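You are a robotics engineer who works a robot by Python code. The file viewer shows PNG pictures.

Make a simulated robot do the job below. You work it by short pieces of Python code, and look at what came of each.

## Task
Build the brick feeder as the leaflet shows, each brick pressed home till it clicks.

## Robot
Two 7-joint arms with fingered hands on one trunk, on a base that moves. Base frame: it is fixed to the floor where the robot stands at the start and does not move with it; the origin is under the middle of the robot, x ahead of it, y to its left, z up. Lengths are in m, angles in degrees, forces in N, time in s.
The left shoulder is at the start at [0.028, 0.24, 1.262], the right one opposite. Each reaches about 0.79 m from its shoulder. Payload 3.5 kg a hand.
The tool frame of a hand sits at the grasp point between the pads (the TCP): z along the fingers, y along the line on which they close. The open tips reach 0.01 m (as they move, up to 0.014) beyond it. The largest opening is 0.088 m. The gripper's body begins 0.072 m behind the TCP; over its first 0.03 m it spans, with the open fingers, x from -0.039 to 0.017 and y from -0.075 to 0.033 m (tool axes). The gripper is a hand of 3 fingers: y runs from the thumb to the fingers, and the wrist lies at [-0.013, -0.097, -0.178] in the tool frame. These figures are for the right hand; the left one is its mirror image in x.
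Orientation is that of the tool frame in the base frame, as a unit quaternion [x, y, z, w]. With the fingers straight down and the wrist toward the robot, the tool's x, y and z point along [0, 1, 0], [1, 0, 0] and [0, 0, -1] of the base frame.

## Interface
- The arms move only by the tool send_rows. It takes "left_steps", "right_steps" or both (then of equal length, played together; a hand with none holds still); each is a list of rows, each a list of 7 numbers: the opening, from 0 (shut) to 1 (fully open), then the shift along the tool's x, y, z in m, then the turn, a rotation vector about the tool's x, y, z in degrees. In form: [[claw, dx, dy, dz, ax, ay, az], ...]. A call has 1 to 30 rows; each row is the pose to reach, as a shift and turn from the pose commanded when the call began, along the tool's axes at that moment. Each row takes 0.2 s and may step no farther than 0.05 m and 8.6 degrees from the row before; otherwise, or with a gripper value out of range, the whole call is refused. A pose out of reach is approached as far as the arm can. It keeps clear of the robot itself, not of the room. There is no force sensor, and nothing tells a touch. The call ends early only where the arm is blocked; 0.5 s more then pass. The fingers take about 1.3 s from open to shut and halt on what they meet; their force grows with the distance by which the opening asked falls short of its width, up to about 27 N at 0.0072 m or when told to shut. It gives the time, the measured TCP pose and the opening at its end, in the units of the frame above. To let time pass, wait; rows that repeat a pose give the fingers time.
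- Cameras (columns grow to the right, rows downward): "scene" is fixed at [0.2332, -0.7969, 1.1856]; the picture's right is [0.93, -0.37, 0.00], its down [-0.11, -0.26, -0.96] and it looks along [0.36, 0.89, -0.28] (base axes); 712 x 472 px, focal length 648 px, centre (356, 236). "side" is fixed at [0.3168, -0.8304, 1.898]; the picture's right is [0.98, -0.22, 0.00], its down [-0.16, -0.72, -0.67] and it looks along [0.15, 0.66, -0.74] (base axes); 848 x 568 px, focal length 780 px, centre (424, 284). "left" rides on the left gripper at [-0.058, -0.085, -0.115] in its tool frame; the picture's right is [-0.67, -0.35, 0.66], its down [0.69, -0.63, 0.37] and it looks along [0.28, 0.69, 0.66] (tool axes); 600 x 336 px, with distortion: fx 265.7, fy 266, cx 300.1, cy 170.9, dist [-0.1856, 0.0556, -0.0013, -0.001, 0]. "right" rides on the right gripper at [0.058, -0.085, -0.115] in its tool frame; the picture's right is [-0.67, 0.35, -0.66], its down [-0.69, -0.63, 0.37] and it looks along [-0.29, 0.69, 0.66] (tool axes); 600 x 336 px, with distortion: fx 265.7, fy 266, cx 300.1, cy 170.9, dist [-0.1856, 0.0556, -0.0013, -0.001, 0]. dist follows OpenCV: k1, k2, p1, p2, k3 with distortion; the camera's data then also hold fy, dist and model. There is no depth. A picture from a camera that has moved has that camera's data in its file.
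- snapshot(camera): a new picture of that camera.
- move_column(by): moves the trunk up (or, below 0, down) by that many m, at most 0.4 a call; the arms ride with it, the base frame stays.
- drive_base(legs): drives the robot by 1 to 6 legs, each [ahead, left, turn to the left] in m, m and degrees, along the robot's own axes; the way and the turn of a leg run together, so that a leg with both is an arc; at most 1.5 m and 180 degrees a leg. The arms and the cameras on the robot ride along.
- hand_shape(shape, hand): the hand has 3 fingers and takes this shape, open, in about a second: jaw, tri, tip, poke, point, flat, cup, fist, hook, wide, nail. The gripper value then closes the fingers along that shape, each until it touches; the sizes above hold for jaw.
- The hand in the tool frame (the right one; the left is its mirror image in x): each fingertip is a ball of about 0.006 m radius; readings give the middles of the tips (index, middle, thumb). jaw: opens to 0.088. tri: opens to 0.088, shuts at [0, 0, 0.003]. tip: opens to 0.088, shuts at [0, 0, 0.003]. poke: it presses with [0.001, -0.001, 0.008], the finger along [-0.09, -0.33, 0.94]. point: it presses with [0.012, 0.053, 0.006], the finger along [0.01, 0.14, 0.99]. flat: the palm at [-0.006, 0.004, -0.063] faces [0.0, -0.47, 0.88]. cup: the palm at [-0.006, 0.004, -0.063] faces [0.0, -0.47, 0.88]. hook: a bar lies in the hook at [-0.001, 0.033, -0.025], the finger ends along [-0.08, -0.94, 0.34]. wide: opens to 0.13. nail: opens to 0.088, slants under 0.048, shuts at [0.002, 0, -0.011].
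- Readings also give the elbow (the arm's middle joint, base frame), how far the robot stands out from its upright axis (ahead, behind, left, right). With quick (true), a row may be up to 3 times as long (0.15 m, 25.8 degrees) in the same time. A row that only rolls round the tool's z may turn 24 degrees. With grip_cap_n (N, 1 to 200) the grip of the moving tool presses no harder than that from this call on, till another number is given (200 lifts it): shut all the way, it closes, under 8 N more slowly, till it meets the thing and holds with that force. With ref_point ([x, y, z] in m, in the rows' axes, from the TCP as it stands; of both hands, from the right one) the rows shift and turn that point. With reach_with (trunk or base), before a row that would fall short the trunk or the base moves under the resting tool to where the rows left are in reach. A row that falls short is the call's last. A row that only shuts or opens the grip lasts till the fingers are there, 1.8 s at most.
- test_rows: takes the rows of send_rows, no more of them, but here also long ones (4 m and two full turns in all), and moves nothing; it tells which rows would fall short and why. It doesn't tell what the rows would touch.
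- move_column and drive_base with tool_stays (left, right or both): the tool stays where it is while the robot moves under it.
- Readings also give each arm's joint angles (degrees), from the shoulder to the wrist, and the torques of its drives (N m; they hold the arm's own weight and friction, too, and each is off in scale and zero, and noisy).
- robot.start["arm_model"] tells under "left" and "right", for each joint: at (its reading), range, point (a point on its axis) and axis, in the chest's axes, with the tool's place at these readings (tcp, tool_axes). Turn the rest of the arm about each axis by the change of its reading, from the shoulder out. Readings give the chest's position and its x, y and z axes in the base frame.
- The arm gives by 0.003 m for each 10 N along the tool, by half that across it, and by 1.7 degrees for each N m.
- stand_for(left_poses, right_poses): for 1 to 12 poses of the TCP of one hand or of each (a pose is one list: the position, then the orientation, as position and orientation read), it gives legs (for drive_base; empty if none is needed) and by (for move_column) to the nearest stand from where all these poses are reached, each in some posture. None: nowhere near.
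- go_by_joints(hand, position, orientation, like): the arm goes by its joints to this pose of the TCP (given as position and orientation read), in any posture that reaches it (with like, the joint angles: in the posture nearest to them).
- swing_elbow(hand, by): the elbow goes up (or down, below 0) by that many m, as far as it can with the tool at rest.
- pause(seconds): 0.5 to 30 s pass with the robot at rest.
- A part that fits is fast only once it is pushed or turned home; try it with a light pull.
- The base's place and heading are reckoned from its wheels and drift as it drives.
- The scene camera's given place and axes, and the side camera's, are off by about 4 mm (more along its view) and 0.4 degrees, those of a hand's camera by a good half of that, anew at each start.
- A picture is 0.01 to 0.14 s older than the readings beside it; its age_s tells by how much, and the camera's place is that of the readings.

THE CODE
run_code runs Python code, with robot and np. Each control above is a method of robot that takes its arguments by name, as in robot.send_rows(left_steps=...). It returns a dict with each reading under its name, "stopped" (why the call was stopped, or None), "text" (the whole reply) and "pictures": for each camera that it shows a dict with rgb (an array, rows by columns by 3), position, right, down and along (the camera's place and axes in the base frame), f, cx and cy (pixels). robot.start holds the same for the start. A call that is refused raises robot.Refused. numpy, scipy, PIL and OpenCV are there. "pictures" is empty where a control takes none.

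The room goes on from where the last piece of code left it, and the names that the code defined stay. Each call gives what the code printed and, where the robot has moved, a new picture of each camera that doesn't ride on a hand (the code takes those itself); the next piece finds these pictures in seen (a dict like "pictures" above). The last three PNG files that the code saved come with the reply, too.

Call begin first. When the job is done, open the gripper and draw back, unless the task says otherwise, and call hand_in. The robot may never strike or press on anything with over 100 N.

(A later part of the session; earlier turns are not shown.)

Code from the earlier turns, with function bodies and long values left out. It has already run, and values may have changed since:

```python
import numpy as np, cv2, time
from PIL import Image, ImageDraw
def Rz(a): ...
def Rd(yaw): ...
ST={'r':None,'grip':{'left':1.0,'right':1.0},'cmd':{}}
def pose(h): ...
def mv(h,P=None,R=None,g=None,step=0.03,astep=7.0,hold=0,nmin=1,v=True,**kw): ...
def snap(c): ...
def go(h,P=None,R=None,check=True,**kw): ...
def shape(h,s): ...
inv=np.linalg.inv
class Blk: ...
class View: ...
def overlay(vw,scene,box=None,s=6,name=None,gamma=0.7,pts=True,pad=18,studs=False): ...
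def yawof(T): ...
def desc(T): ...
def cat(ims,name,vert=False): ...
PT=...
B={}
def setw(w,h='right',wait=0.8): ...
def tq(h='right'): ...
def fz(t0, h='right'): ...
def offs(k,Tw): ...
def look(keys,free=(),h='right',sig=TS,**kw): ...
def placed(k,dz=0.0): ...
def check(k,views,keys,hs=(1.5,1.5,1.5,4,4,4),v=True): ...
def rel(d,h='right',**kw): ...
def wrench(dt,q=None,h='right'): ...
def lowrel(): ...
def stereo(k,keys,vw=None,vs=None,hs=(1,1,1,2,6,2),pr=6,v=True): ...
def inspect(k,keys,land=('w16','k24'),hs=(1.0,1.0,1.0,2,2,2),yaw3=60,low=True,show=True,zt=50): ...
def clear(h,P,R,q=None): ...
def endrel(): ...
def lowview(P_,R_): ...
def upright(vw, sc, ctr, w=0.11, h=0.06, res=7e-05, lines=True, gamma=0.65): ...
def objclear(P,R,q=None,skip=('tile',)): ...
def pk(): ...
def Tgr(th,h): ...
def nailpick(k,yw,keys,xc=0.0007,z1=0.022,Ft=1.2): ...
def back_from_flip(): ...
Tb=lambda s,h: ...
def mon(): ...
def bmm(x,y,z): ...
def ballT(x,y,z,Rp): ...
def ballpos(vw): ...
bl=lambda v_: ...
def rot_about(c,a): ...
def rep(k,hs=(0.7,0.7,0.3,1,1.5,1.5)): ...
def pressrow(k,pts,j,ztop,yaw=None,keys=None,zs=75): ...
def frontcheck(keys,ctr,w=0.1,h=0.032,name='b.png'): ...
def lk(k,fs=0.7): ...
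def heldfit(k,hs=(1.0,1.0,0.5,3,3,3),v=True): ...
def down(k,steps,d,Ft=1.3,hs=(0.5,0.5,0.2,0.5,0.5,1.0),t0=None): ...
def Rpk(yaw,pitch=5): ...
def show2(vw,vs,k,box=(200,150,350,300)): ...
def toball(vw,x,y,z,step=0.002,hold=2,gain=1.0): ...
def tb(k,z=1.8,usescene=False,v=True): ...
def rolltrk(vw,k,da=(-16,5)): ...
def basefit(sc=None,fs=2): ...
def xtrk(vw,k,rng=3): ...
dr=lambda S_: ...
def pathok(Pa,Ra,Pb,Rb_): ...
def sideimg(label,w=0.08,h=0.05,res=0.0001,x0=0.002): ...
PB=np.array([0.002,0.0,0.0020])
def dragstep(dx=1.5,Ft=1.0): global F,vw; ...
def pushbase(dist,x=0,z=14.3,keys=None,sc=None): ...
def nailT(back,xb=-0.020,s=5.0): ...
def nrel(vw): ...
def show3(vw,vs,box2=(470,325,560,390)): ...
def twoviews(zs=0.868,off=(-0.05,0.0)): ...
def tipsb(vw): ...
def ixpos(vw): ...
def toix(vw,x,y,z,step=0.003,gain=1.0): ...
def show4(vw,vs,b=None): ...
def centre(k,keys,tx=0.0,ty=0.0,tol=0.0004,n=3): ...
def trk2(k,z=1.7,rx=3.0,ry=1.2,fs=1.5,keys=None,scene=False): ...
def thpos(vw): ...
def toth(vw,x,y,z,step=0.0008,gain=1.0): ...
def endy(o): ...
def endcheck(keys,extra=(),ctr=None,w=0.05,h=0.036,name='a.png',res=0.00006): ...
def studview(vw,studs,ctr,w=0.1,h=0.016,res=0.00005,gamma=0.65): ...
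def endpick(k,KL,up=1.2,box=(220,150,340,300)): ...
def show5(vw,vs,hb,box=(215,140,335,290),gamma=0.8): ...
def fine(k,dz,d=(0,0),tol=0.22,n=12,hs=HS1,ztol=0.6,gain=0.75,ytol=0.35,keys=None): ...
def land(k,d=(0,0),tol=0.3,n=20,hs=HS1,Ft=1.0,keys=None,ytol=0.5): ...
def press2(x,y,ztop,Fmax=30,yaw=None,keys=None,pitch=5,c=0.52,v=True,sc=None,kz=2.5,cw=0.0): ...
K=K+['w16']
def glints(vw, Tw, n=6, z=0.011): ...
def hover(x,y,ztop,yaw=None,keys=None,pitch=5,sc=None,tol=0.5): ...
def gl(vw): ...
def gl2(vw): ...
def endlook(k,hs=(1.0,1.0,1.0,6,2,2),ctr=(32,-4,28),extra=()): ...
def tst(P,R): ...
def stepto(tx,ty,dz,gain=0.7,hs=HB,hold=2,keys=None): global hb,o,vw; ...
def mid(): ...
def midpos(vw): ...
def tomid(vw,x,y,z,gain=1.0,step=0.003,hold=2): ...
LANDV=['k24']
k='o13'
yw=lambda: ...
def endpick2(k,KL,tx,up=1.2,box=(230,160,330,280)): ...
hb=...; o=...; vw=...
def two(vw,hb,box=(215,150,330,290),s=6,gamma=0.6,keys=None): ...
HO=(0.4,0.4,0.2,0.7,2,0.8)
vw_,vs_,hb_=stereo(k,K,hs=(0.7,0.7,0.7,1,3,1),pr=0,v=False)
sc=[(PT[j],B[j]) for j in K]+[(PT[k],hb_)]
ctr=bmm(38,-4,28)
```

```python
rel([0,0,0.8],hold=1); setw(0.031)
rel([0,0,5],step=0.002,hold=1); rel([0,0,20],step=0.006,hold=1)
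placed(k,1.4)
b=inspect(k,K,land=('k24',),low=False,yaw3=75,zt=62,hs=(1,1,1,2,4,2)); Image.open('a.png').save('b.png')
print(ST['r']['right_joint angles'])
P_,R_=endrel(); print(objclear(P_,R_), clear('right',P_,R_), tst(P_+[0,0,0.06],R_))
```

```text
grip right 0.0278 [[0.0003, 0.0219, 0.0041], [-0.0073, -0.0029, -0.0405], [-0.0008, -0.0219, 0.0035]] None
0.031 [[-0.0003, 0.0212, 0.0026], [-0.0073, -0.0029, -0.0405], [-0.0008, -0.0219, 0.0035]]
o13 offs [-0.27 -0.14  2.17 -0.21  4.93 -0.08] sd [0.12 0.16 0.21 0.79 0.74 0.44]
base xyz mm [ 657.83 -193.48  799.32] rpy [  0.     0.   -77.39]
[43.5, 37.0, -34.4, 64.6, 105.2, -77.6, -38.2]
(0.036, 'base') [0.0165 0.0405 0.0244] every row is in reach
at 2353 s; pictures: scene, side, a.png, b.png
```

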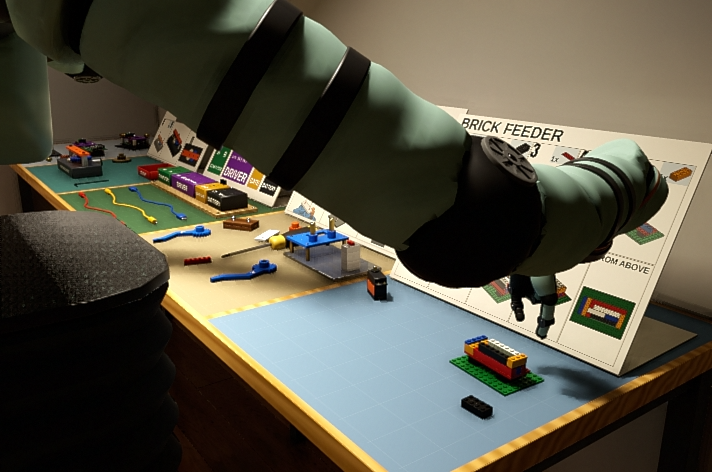

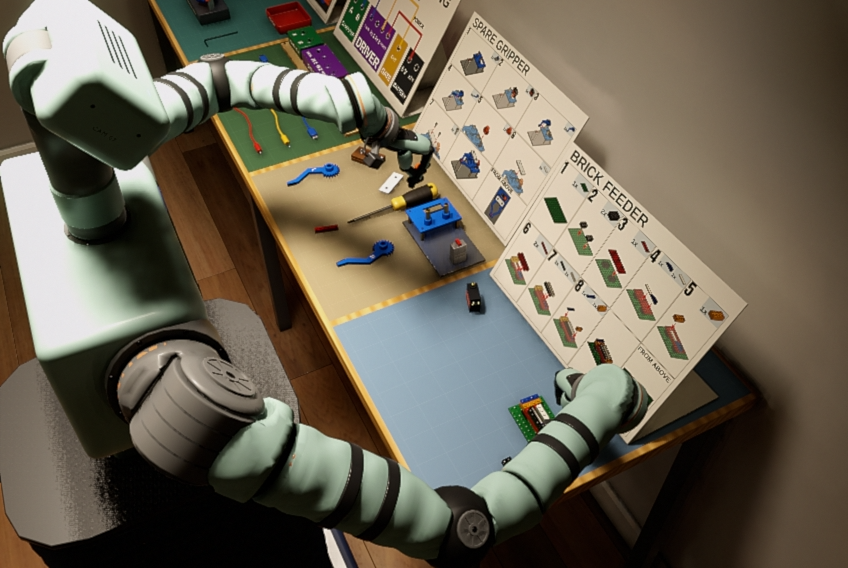

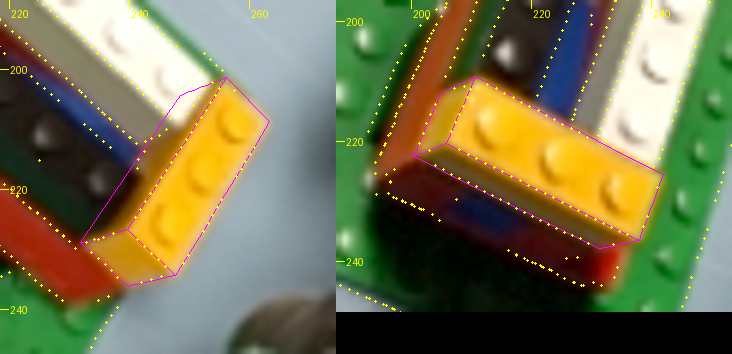

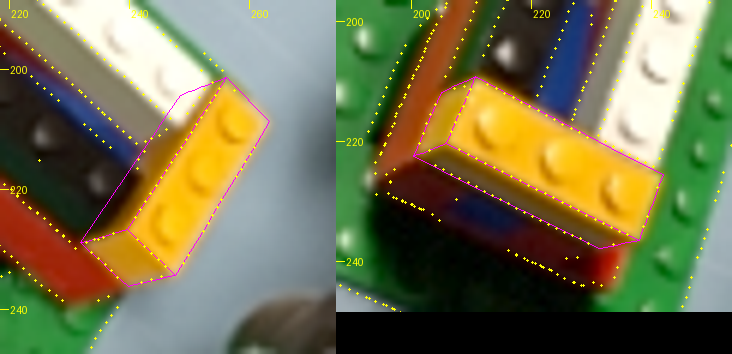

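```python
vl=endcheck(K,extra=[k],ctr=bmm(40,-4,27),w=0.045,h=0.032,name='b.png')
go('right',bmm(20,-10,110),Rd(70),hold=1,v=False); print(ST['r']['right_joint angles'])
P_,R_=lowrel(); print(objclear(P_,R_), clear('right',P_,R_), tst(P_+[0,0,0.06],R_))
vf=lowview(P_,R_)
b=check(k,[vf,vl]+inspect.views,K,hs=(1.0,1.0,1.0,3,5,2),v=False); print(ST['r']['right_joint angles'])
sc=[(PT[j],B[j]) for j in K]+[(PT[k],b)]; ctr=bmm(32,-16,28)
cat([upright(vf,sc,ctr,w=0.035,h=0.028,res=0.00005),upright(vf,sc,ctr,w=0.035,h=0.028,res=0.00005,lines=False)],'a.png')
```

```text
[38.1, 45.4, -37.0, 88.5, 89.5, -68.1, -4.7]
(0.023, 'k24') [0.0182 0.1026 0.0234] every row is in reach
o13 offs [-0.41 -0.05  1.56 -1.12  5.79  0.11] sd [0.1  0.09 0.08 0.43 0.65 0.37]
[0.4, 14.0, -7.5, 103.5, -4.5, -29.4, 21.2]
at 2367 s; pictures: scene, side, b.png, a.png
```

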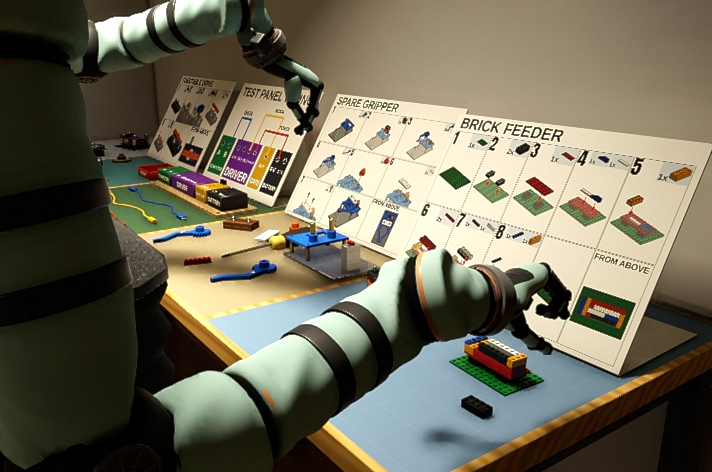

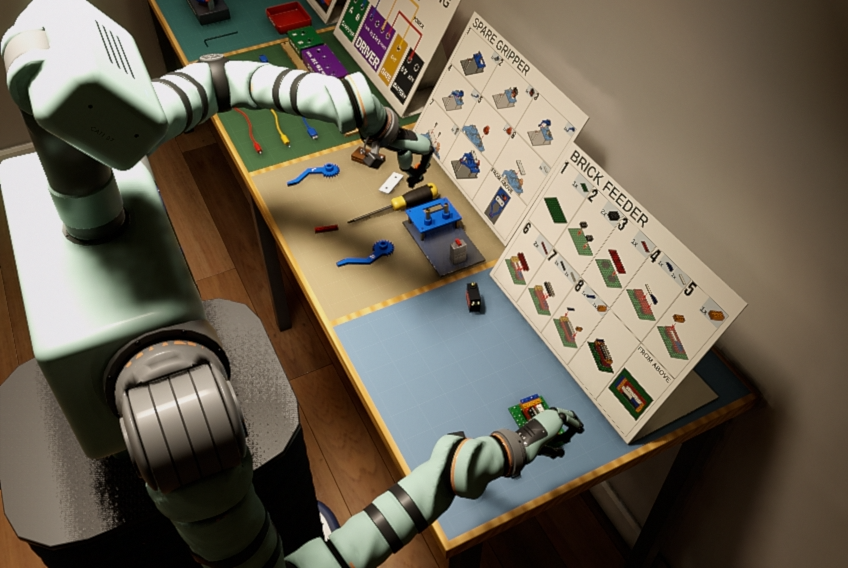

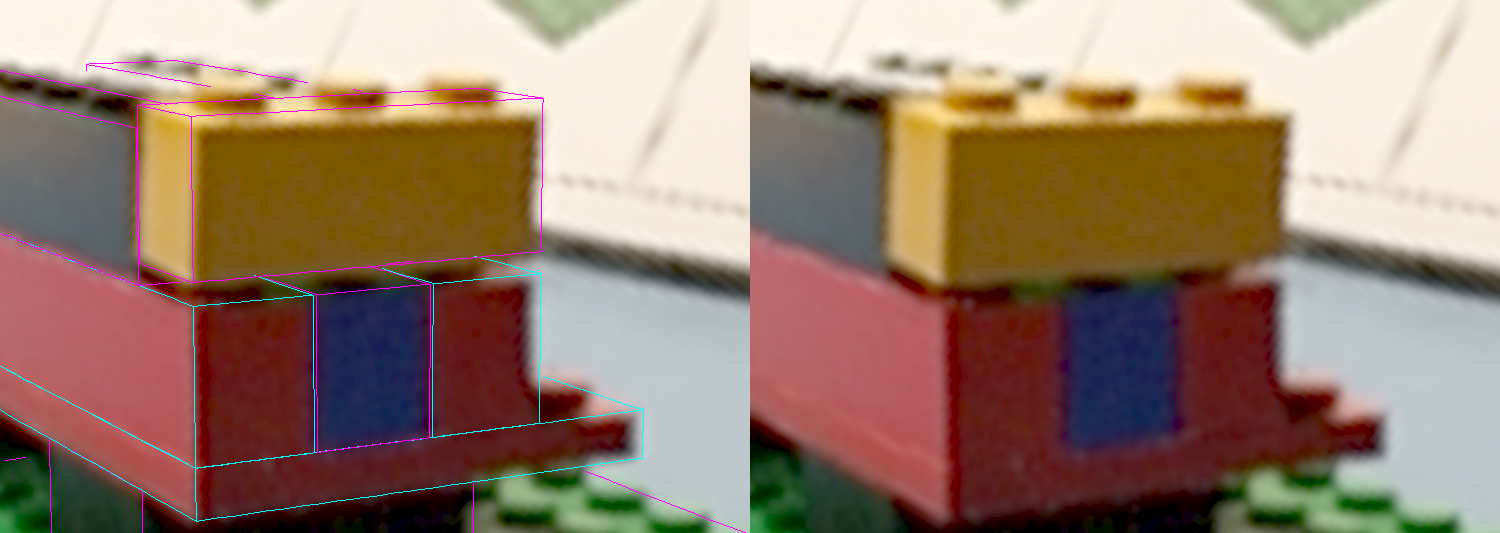

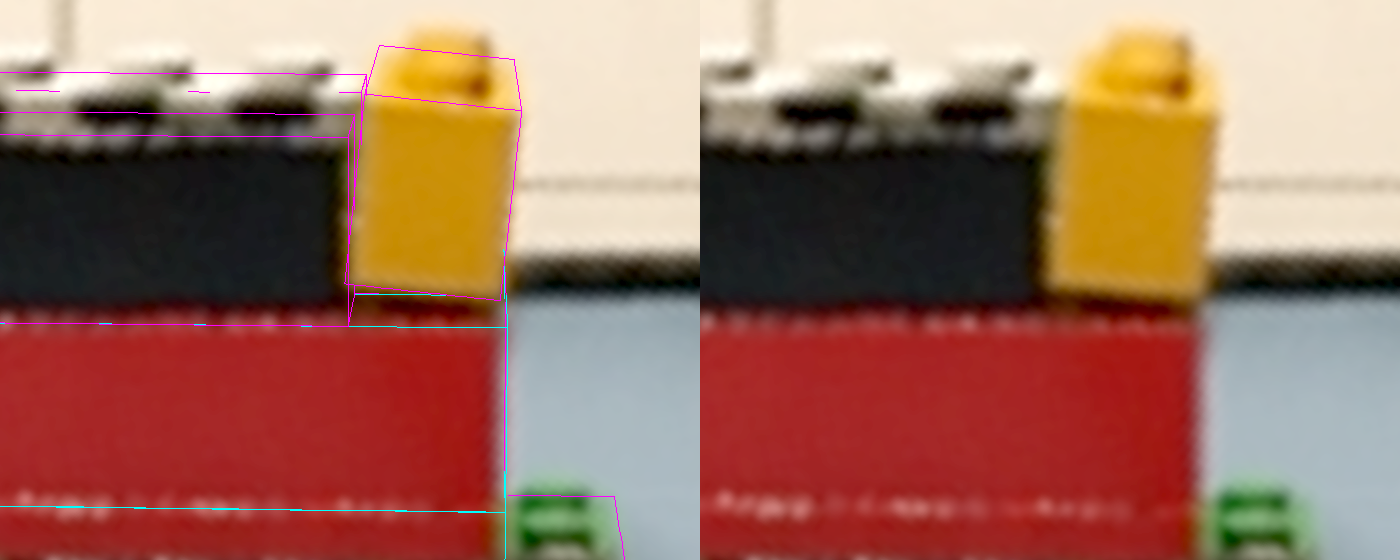

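```python
def press3(x,y,ztop,Fmax=24,yaw=None,pitch=8,c=0.5,sc=None,kz=2.5,pre=None,npre=3):
    yaw=yawof(B['base'].W())+90 if yaw is None else yaw
    vw=hover(x,y,ztop,yaw=yaw,pitch=pitch,sc=sc,tol=0.55)
    t0=tq(); b0=B['base'].W()[:3,3].copy(); Rb=B['base'].W()[:3,:3]
    for n in range(10):
        r=rel([0,0,-0.7],hold=1); F=fz(t0)
        if F>1.5: break
    if pre is not None:
        for n in range(npre):
            r=rel(Rb@np.array([pre[0]/npre,pre[1]/npre,-0.2]),step=0.001,hold=1); F=fz(t0); print('  pre',round(F,1),np.round(wrench(tq()-t0),1))
    def tip(): P,R=pose('right'); return (P+R@PB)*1000
    T0=tip(); P0=ST['cmd']['right'][0].copy(); u=Rz(yaw)@np.array([1,0,0.]); w=Rz(yaw)@np.array([0,1,0.]); ff=-c*u
    log=[round(F,1)]; path=[P0.copy()]
    while F<Fmax-1.5:
        gap=(pose('right')[0][2]-ST['cmd']['right'][0][2])*1000
        dz=float(min(np.clip((Fmax-F)/kz,0.8,2.2),21.5-gap))
        if dz<0.5: break
        e=tip()-T0; e[2]=0
        r=rel(ff*dz-np.clip(e*0.4,-0.6,0.6)+[0,0,-dz],step=0.0012,hold=1); F=fz(t0); e=tip()-T0; path.append(ST['cmd']['right'][0].copy())
        log.append((round(F,1),round(float(e@u),1),round(float(e@w),1),round(float(e[2]),1)))
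        tp=r['right_fingertips'][0]
        if r['stopped'] or tp[2]<-0.002 or abs(tp[1])>0.006 or e[2]<-5 or abs(e@w)>3.5: break
    press3.loaded=View(snap('right'),sig=(2,2,2,.3,.3,.3))
    print('press',log,np.round(wrench(tq()-t0),1),r['right_fingertips'][0])
    for Pn in path[-2::-1]: mv('right',Pn,step=0.0012,hold=0,v=False)
    rel([0,0,3],step=0.001,hold=1); rel([0,0,10],step=0.005,hold=2)
    vw=look(K+LANDV,free=['base'],fs=3,v=False,scene=sc); print('  base',desc(B['base'].W()),np.round((B['base'].W()[:3,3]-b0)[:2]*1000,1))
    return vw
yb=yawof(B['base'].W())+90
go('right',bmm(20,-10,110),Rd(45),hold=1,v=False)
go('right',bmm(36,-5,80),Rd(yb),hold=1,v=False); shape('right','poke'); print(ST['r']['right_joint angles'],ST['r']['right_elbow'])
B[k]=Blk(inv(B['base'].W())@b.W(),parent=B['base']); sc=[(PT[k],B[k])]
vw=press3(36.3,-5.8,36.9+1.4,Fmax=22,sc=sc,pre=(-2.0,0))
placed(k,0.0)
cat([overlay(press3.loaded,[(PT[k],B[k])],s=6,pad=18),overlay(vw,[(PT[k],B[k])],s=6,pad=18)],'a.png')
```

```text
[22.9, 21.4, -17.8, 97.0, 36.2, -89.9, 55.9] [0.3514, -0.442, 0.9935]
hover [35.89 -5.63 46.84]
  pre 2.4 [-1.  -0.4  3. ]
  pre 2.7 [-1.1 -0.5  3.4]
  pre 2.5 [-0.8 -0.5  3.1]
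press [2.5, (8.5, 0.2, -0.0, -0.4), (10.3, -1.0, -1.6, -2.2), (13.8, -1.9, -1.0, -1.8), (17.7, -4.4, -0.1, -1.6), (21.1, -4.1, -0.1, -1.7)] [-1.1 -4.7 23.8] [0.0019, 0.0, 0.0021]
  base xyz mm [ 658.76 -193.05  799.32] rpy [  0.     0.   -79.85] [-0.2  0. ]
at 2391 s; pictures: scene, side, a.png
```

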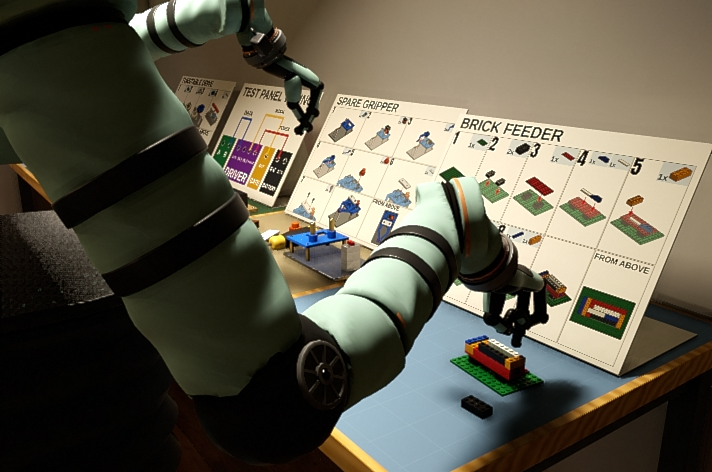

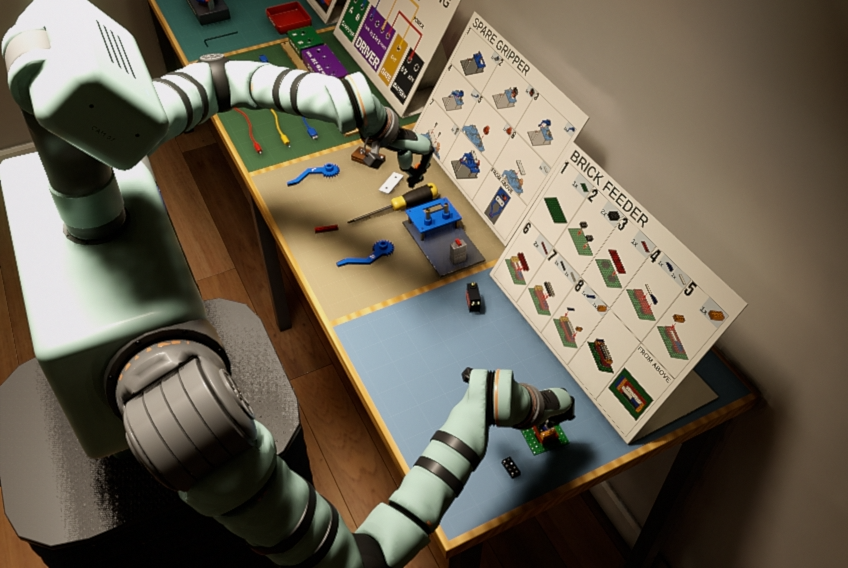

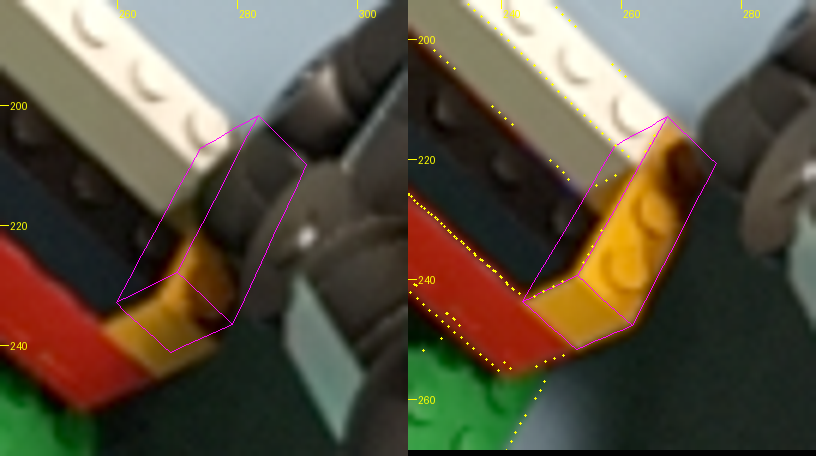

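```python
sc=[(PT[k],B[k])]
vw=press3(36.0,-5.8,36.9+0.2,Fmax=28,sc=sc)
rel([0,0,25],step=0.01,hold=1); shape('right','tip'); setw(0.04)
b=inspect(k,K,land=('k24',),low=False,yaw3=75,zt=62,hs=(1,1,1,2,4,2),show=False)
P_,R_=endrel(); print(objclear(P_,R_), clear('right',P_,R_), tst(P_+[0,0,0.06],R_))
vl=endcheck(K+[k],ctr=bmm(40,-4,27),w=0.045,h=0.032,name='b.png')
go('right',bmm(20,-10,110),Rd(70),hold=1,v=False); print(ST['r']['right_joint angles'])
P_,R_=lowrel(); print(objclear(P_,R_), clear('right',P_,R_), tst(P_+[0,0,0.06],R_))
vf=frontcheck(K+[k],bmm(0,-16,20),w=0.11,h=0.04,name='a.png')
b=check(k,[vf,vl]+inspect.views,K,hs=(1.0,1.0,1.0,3,5,2),v=False); print(ST['r']['right_joint angles'])
```

```text
hover [35.91 -5.76 45.54]
press [2.0, (7.5, -2.0, 2.0, -0.1), (12.6, -1.8, 1.9, -0.2), (17.4, -1.7, 1.6, -0.1), (22.8, -2.6, 2.1, -0.2), (25.3, -2.8, 1.9, -0.2), (29.7, -2.3, 1.3, -0.5)] [ 1.9  4.4 26.9] [0.0019, 0.0017, 0.0028]
  base xyz mm [ 656.84 -193.61  799.32] rpy [  0.     0.   -81.03] [-2.5 -0. ]
grip right 0.0388 [[0.0002, 0.0255, 0.0046], [-0.0074, -0.0027, -0.0397], [-0.0006, -0.0267, 0.0022]] None
0.0387 [[-0.0001, 0.026, 0.0046], [-0.0074, -0.0027, -0.0397], [-0.0006, -0.0267, 0.0022]]
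o13 offs [-0.16 -0.02  0.39  0.53  0.12  0.19] sd [0.14 0.16 0.2  0.84 0.86 0.49]
base xyz mm [ 655.93 -193.97  799.32] rpy [  0.     0.   -81.17]
(0.036, 'base') [0.0165 0.0473 0.0244] every row is in reach
[32.2, 36.6, -23.4, 89.0, 85.1, -80.8, -5.2]
(0.021, 'k24') [0.0182 0.1093 0.0234] every row is in reach
o13 offs [-0.23 -0.01  0.08 -0.04  0.36  0.41] sd [0.11 0.09 0.08 0.45 0.69 0.38]
[-1.8, 5.3, -3.0, 105.3, -5.8, -29.8, 13.9]
at 2430 s; pictures: scene, side, b.png, a.png
```

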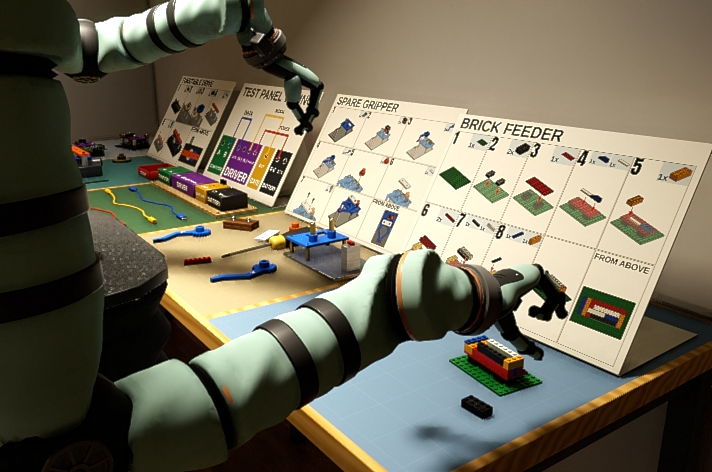

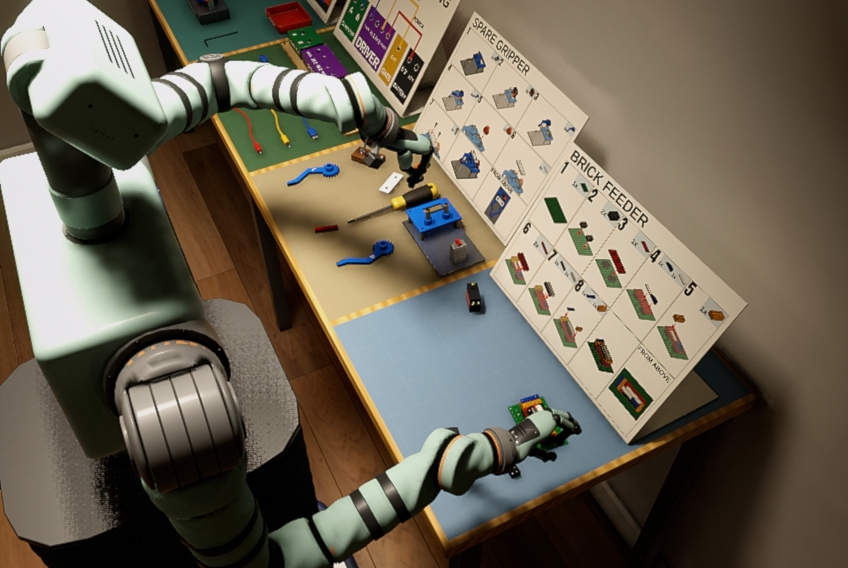

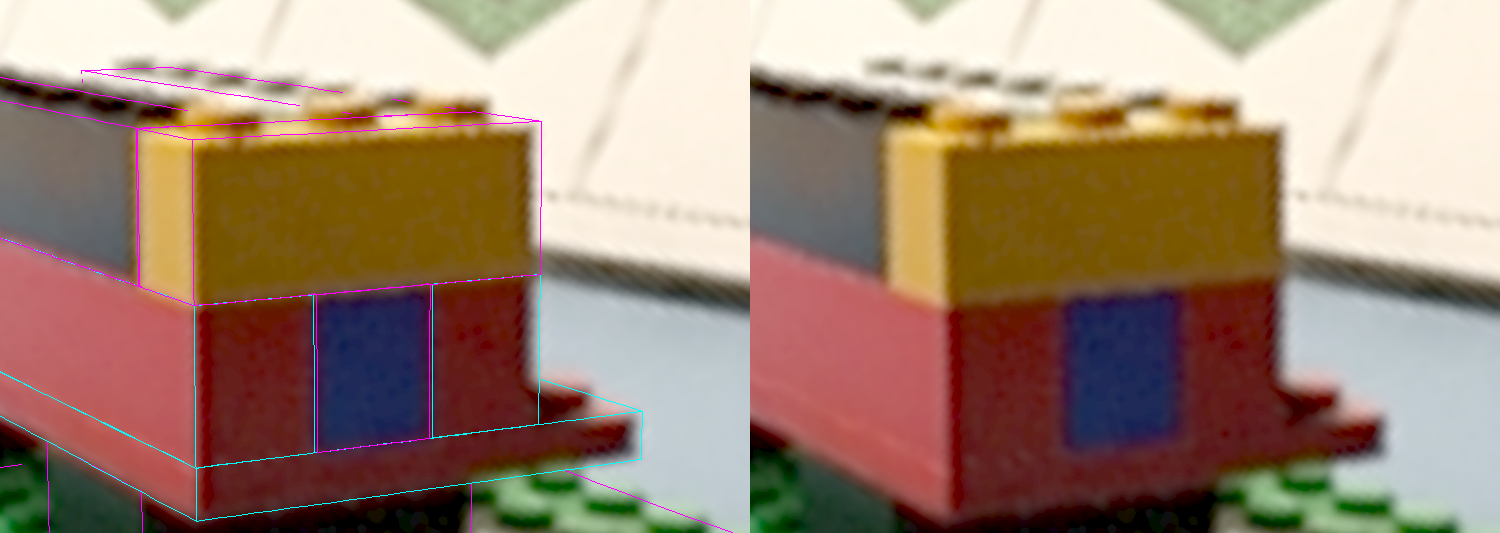

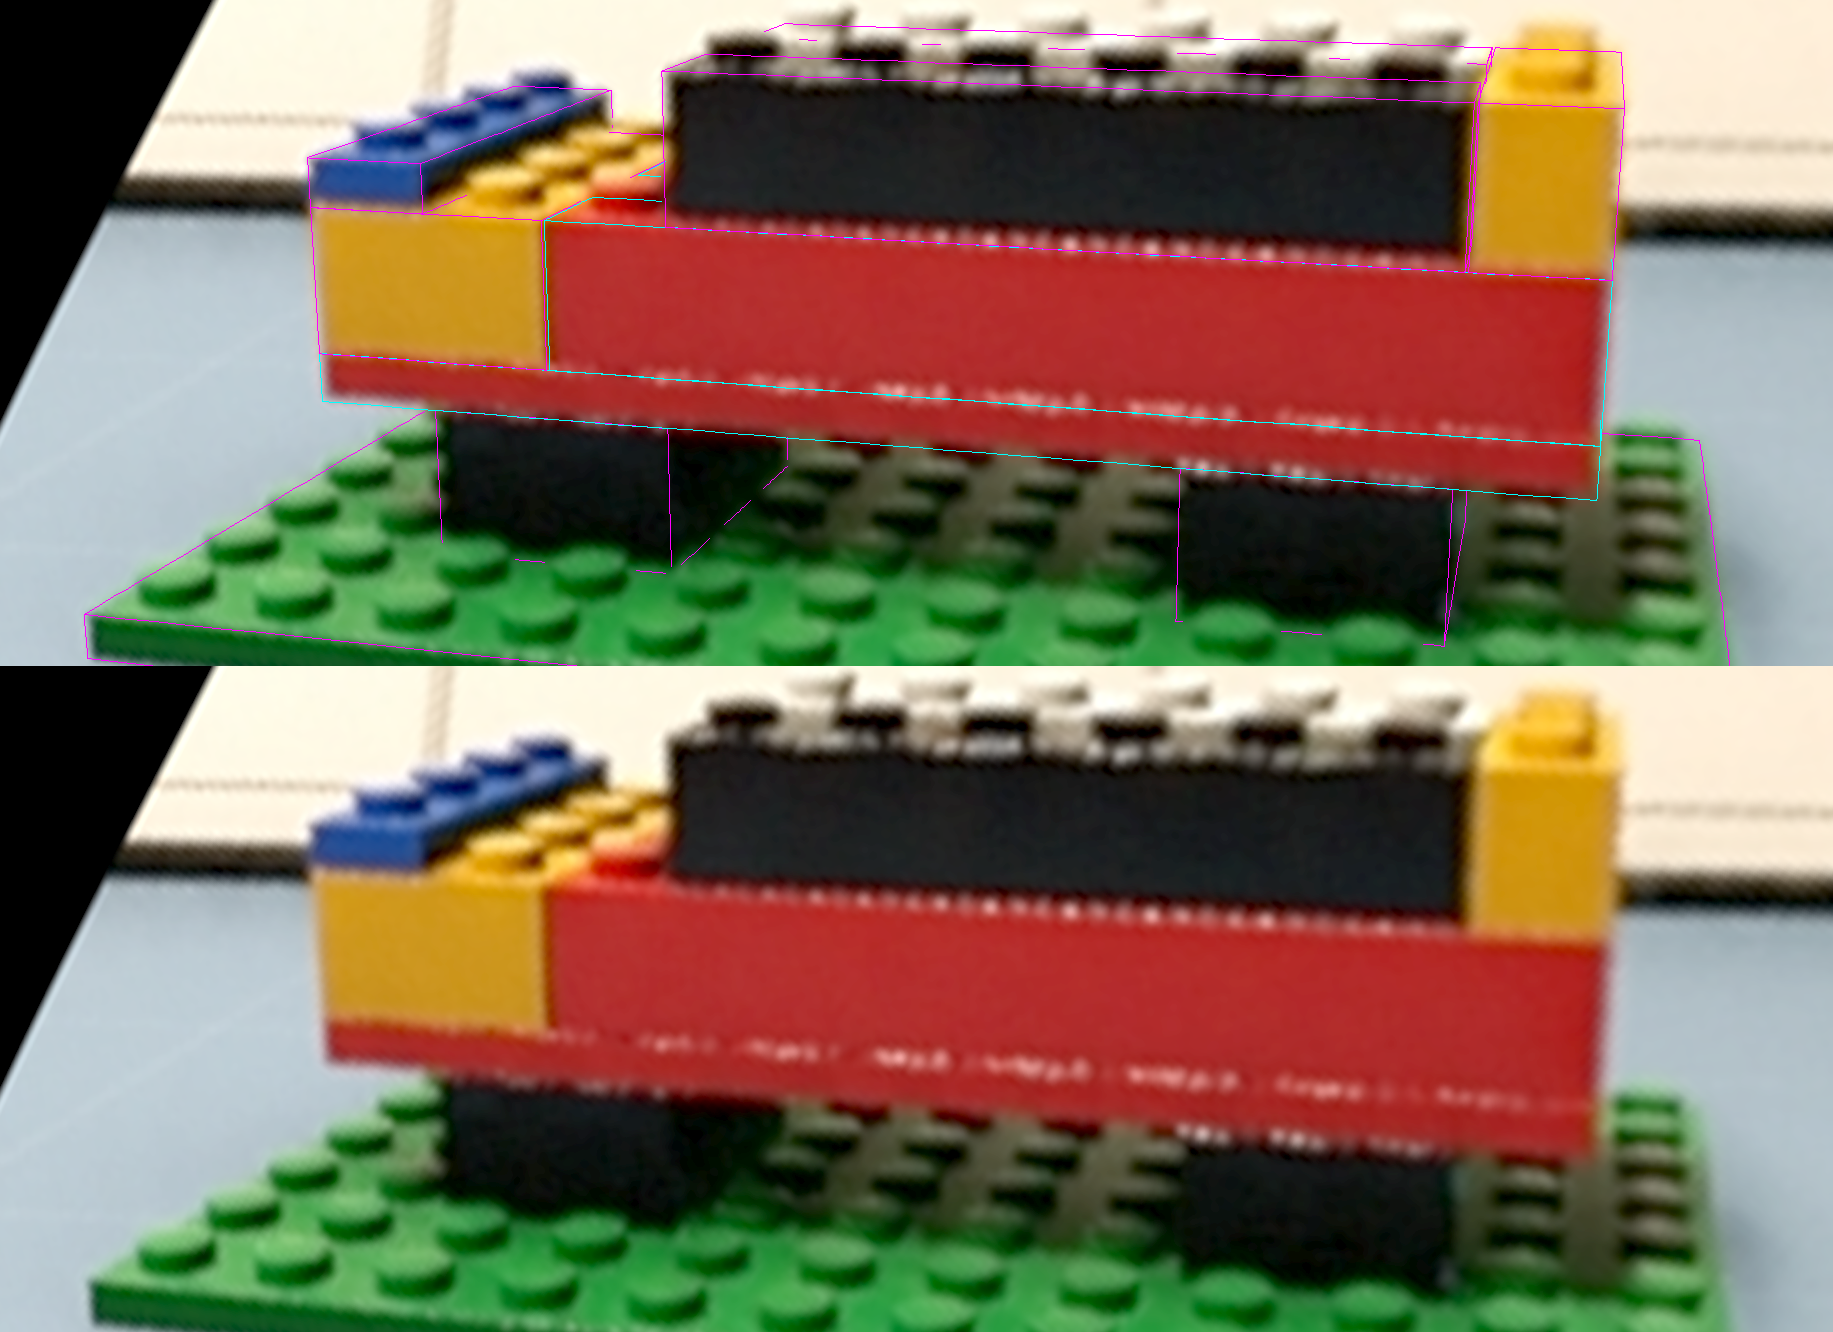

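```python
if 'o13' not in K: K.append('o13')
placed('o13',0.0)
go('right',bmm(20,-10,110),Rd(45),hold=1,v=False)
yb=yawof(B['base'].W())+90
# camera straight over the build
Rt=Rd(yb); cam=bmm(0,-12,200); P=cam-Rt@np.array([0.058,-0.085,-0.115])
print(P,clear('right',P,Rt))
cam=bmm(0,-45,185); P=cam-Rt@np.array([0.058,-0.085,-0.115]); c=clear('right',P,Rt); print(P,c)
if c[1]>0.02:
    go('right',P,Rt,hold=2,v=False)
    vt=look(K+LANDV,free=['base'],fs=1,v=False)
    Image.fromarray(vt.p['rgb']).resize((1800,1008),Image.BICUBIC).save('a.png')
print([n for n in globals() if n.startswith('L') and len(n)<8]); import os; print(sorted(os.listdir('.'))[:60])
```

```text
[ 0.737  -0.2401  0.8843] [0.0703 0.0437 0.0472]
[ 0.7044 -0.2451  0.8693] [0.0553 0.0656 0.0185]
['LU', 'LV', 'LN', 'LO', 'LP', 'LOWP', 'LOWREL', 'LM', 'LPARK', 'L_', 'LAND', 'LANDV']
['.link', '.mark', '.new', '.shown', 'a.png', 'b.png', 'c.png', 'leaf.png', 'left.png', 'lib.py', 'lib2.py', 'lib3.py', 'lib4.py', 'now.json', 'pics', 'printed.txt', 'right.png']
at 2433 s; pictures: scene, side, a.png
```

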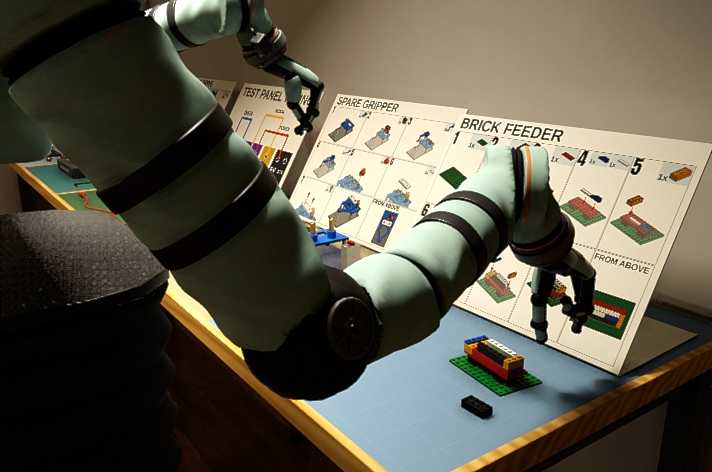

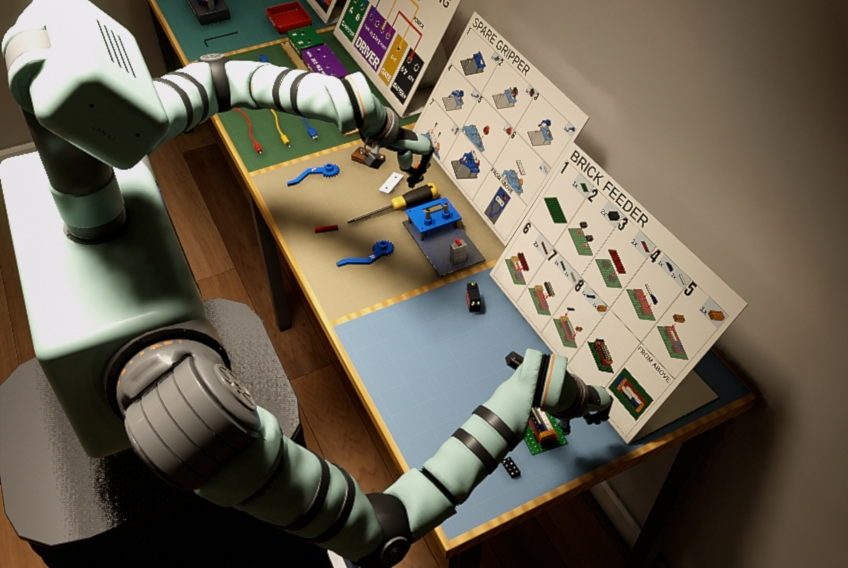

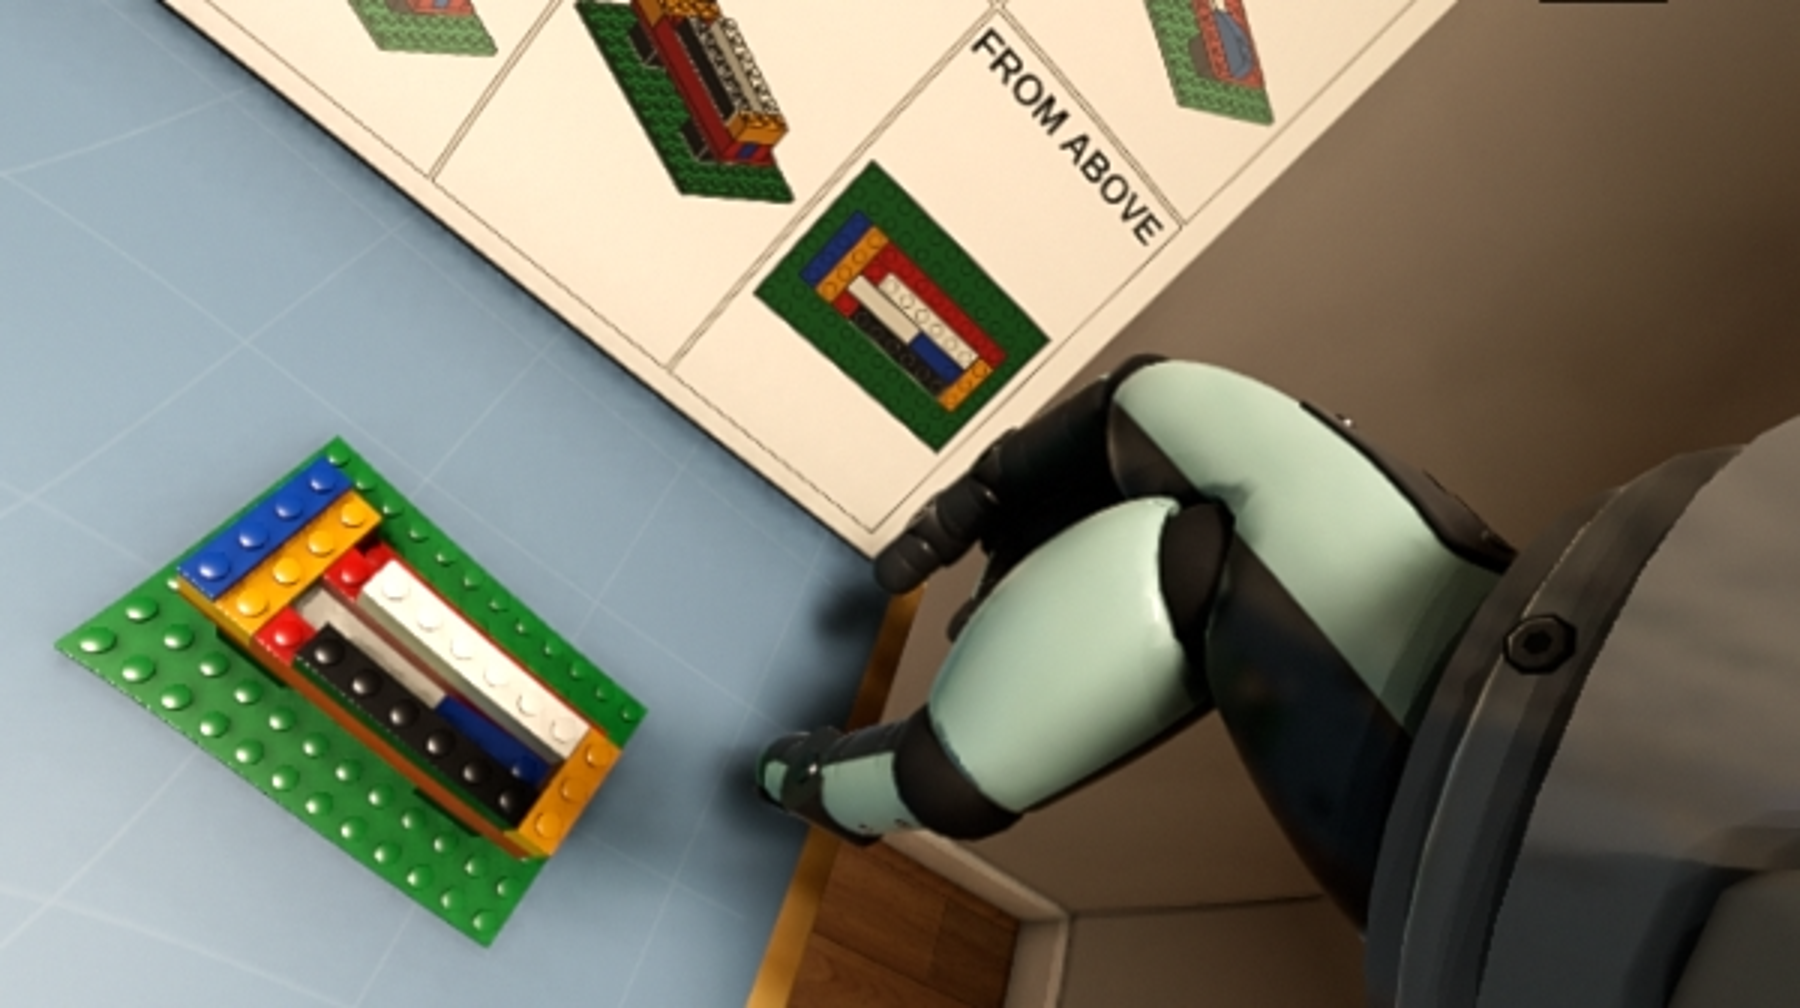

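```python
im=Image.open('leaf.png'); print(im.size); im.save('a.png')
p0=robot.start['pictures']; print(list(p0))
a0=Image.fromarray(p0['scene']['rgb']); 
a0.resize((1424,944),Image.BICUBIC).save('b.png')
Image.fromarray(p0['side']['rgb']).resize((1272,852),Image.BICUBIC).save('c.png')
```

```text
(1328, 1120)
['scene', 'right', 'left', 'side']
at 2433 s; pictures: a.png, b.png, c.png
```

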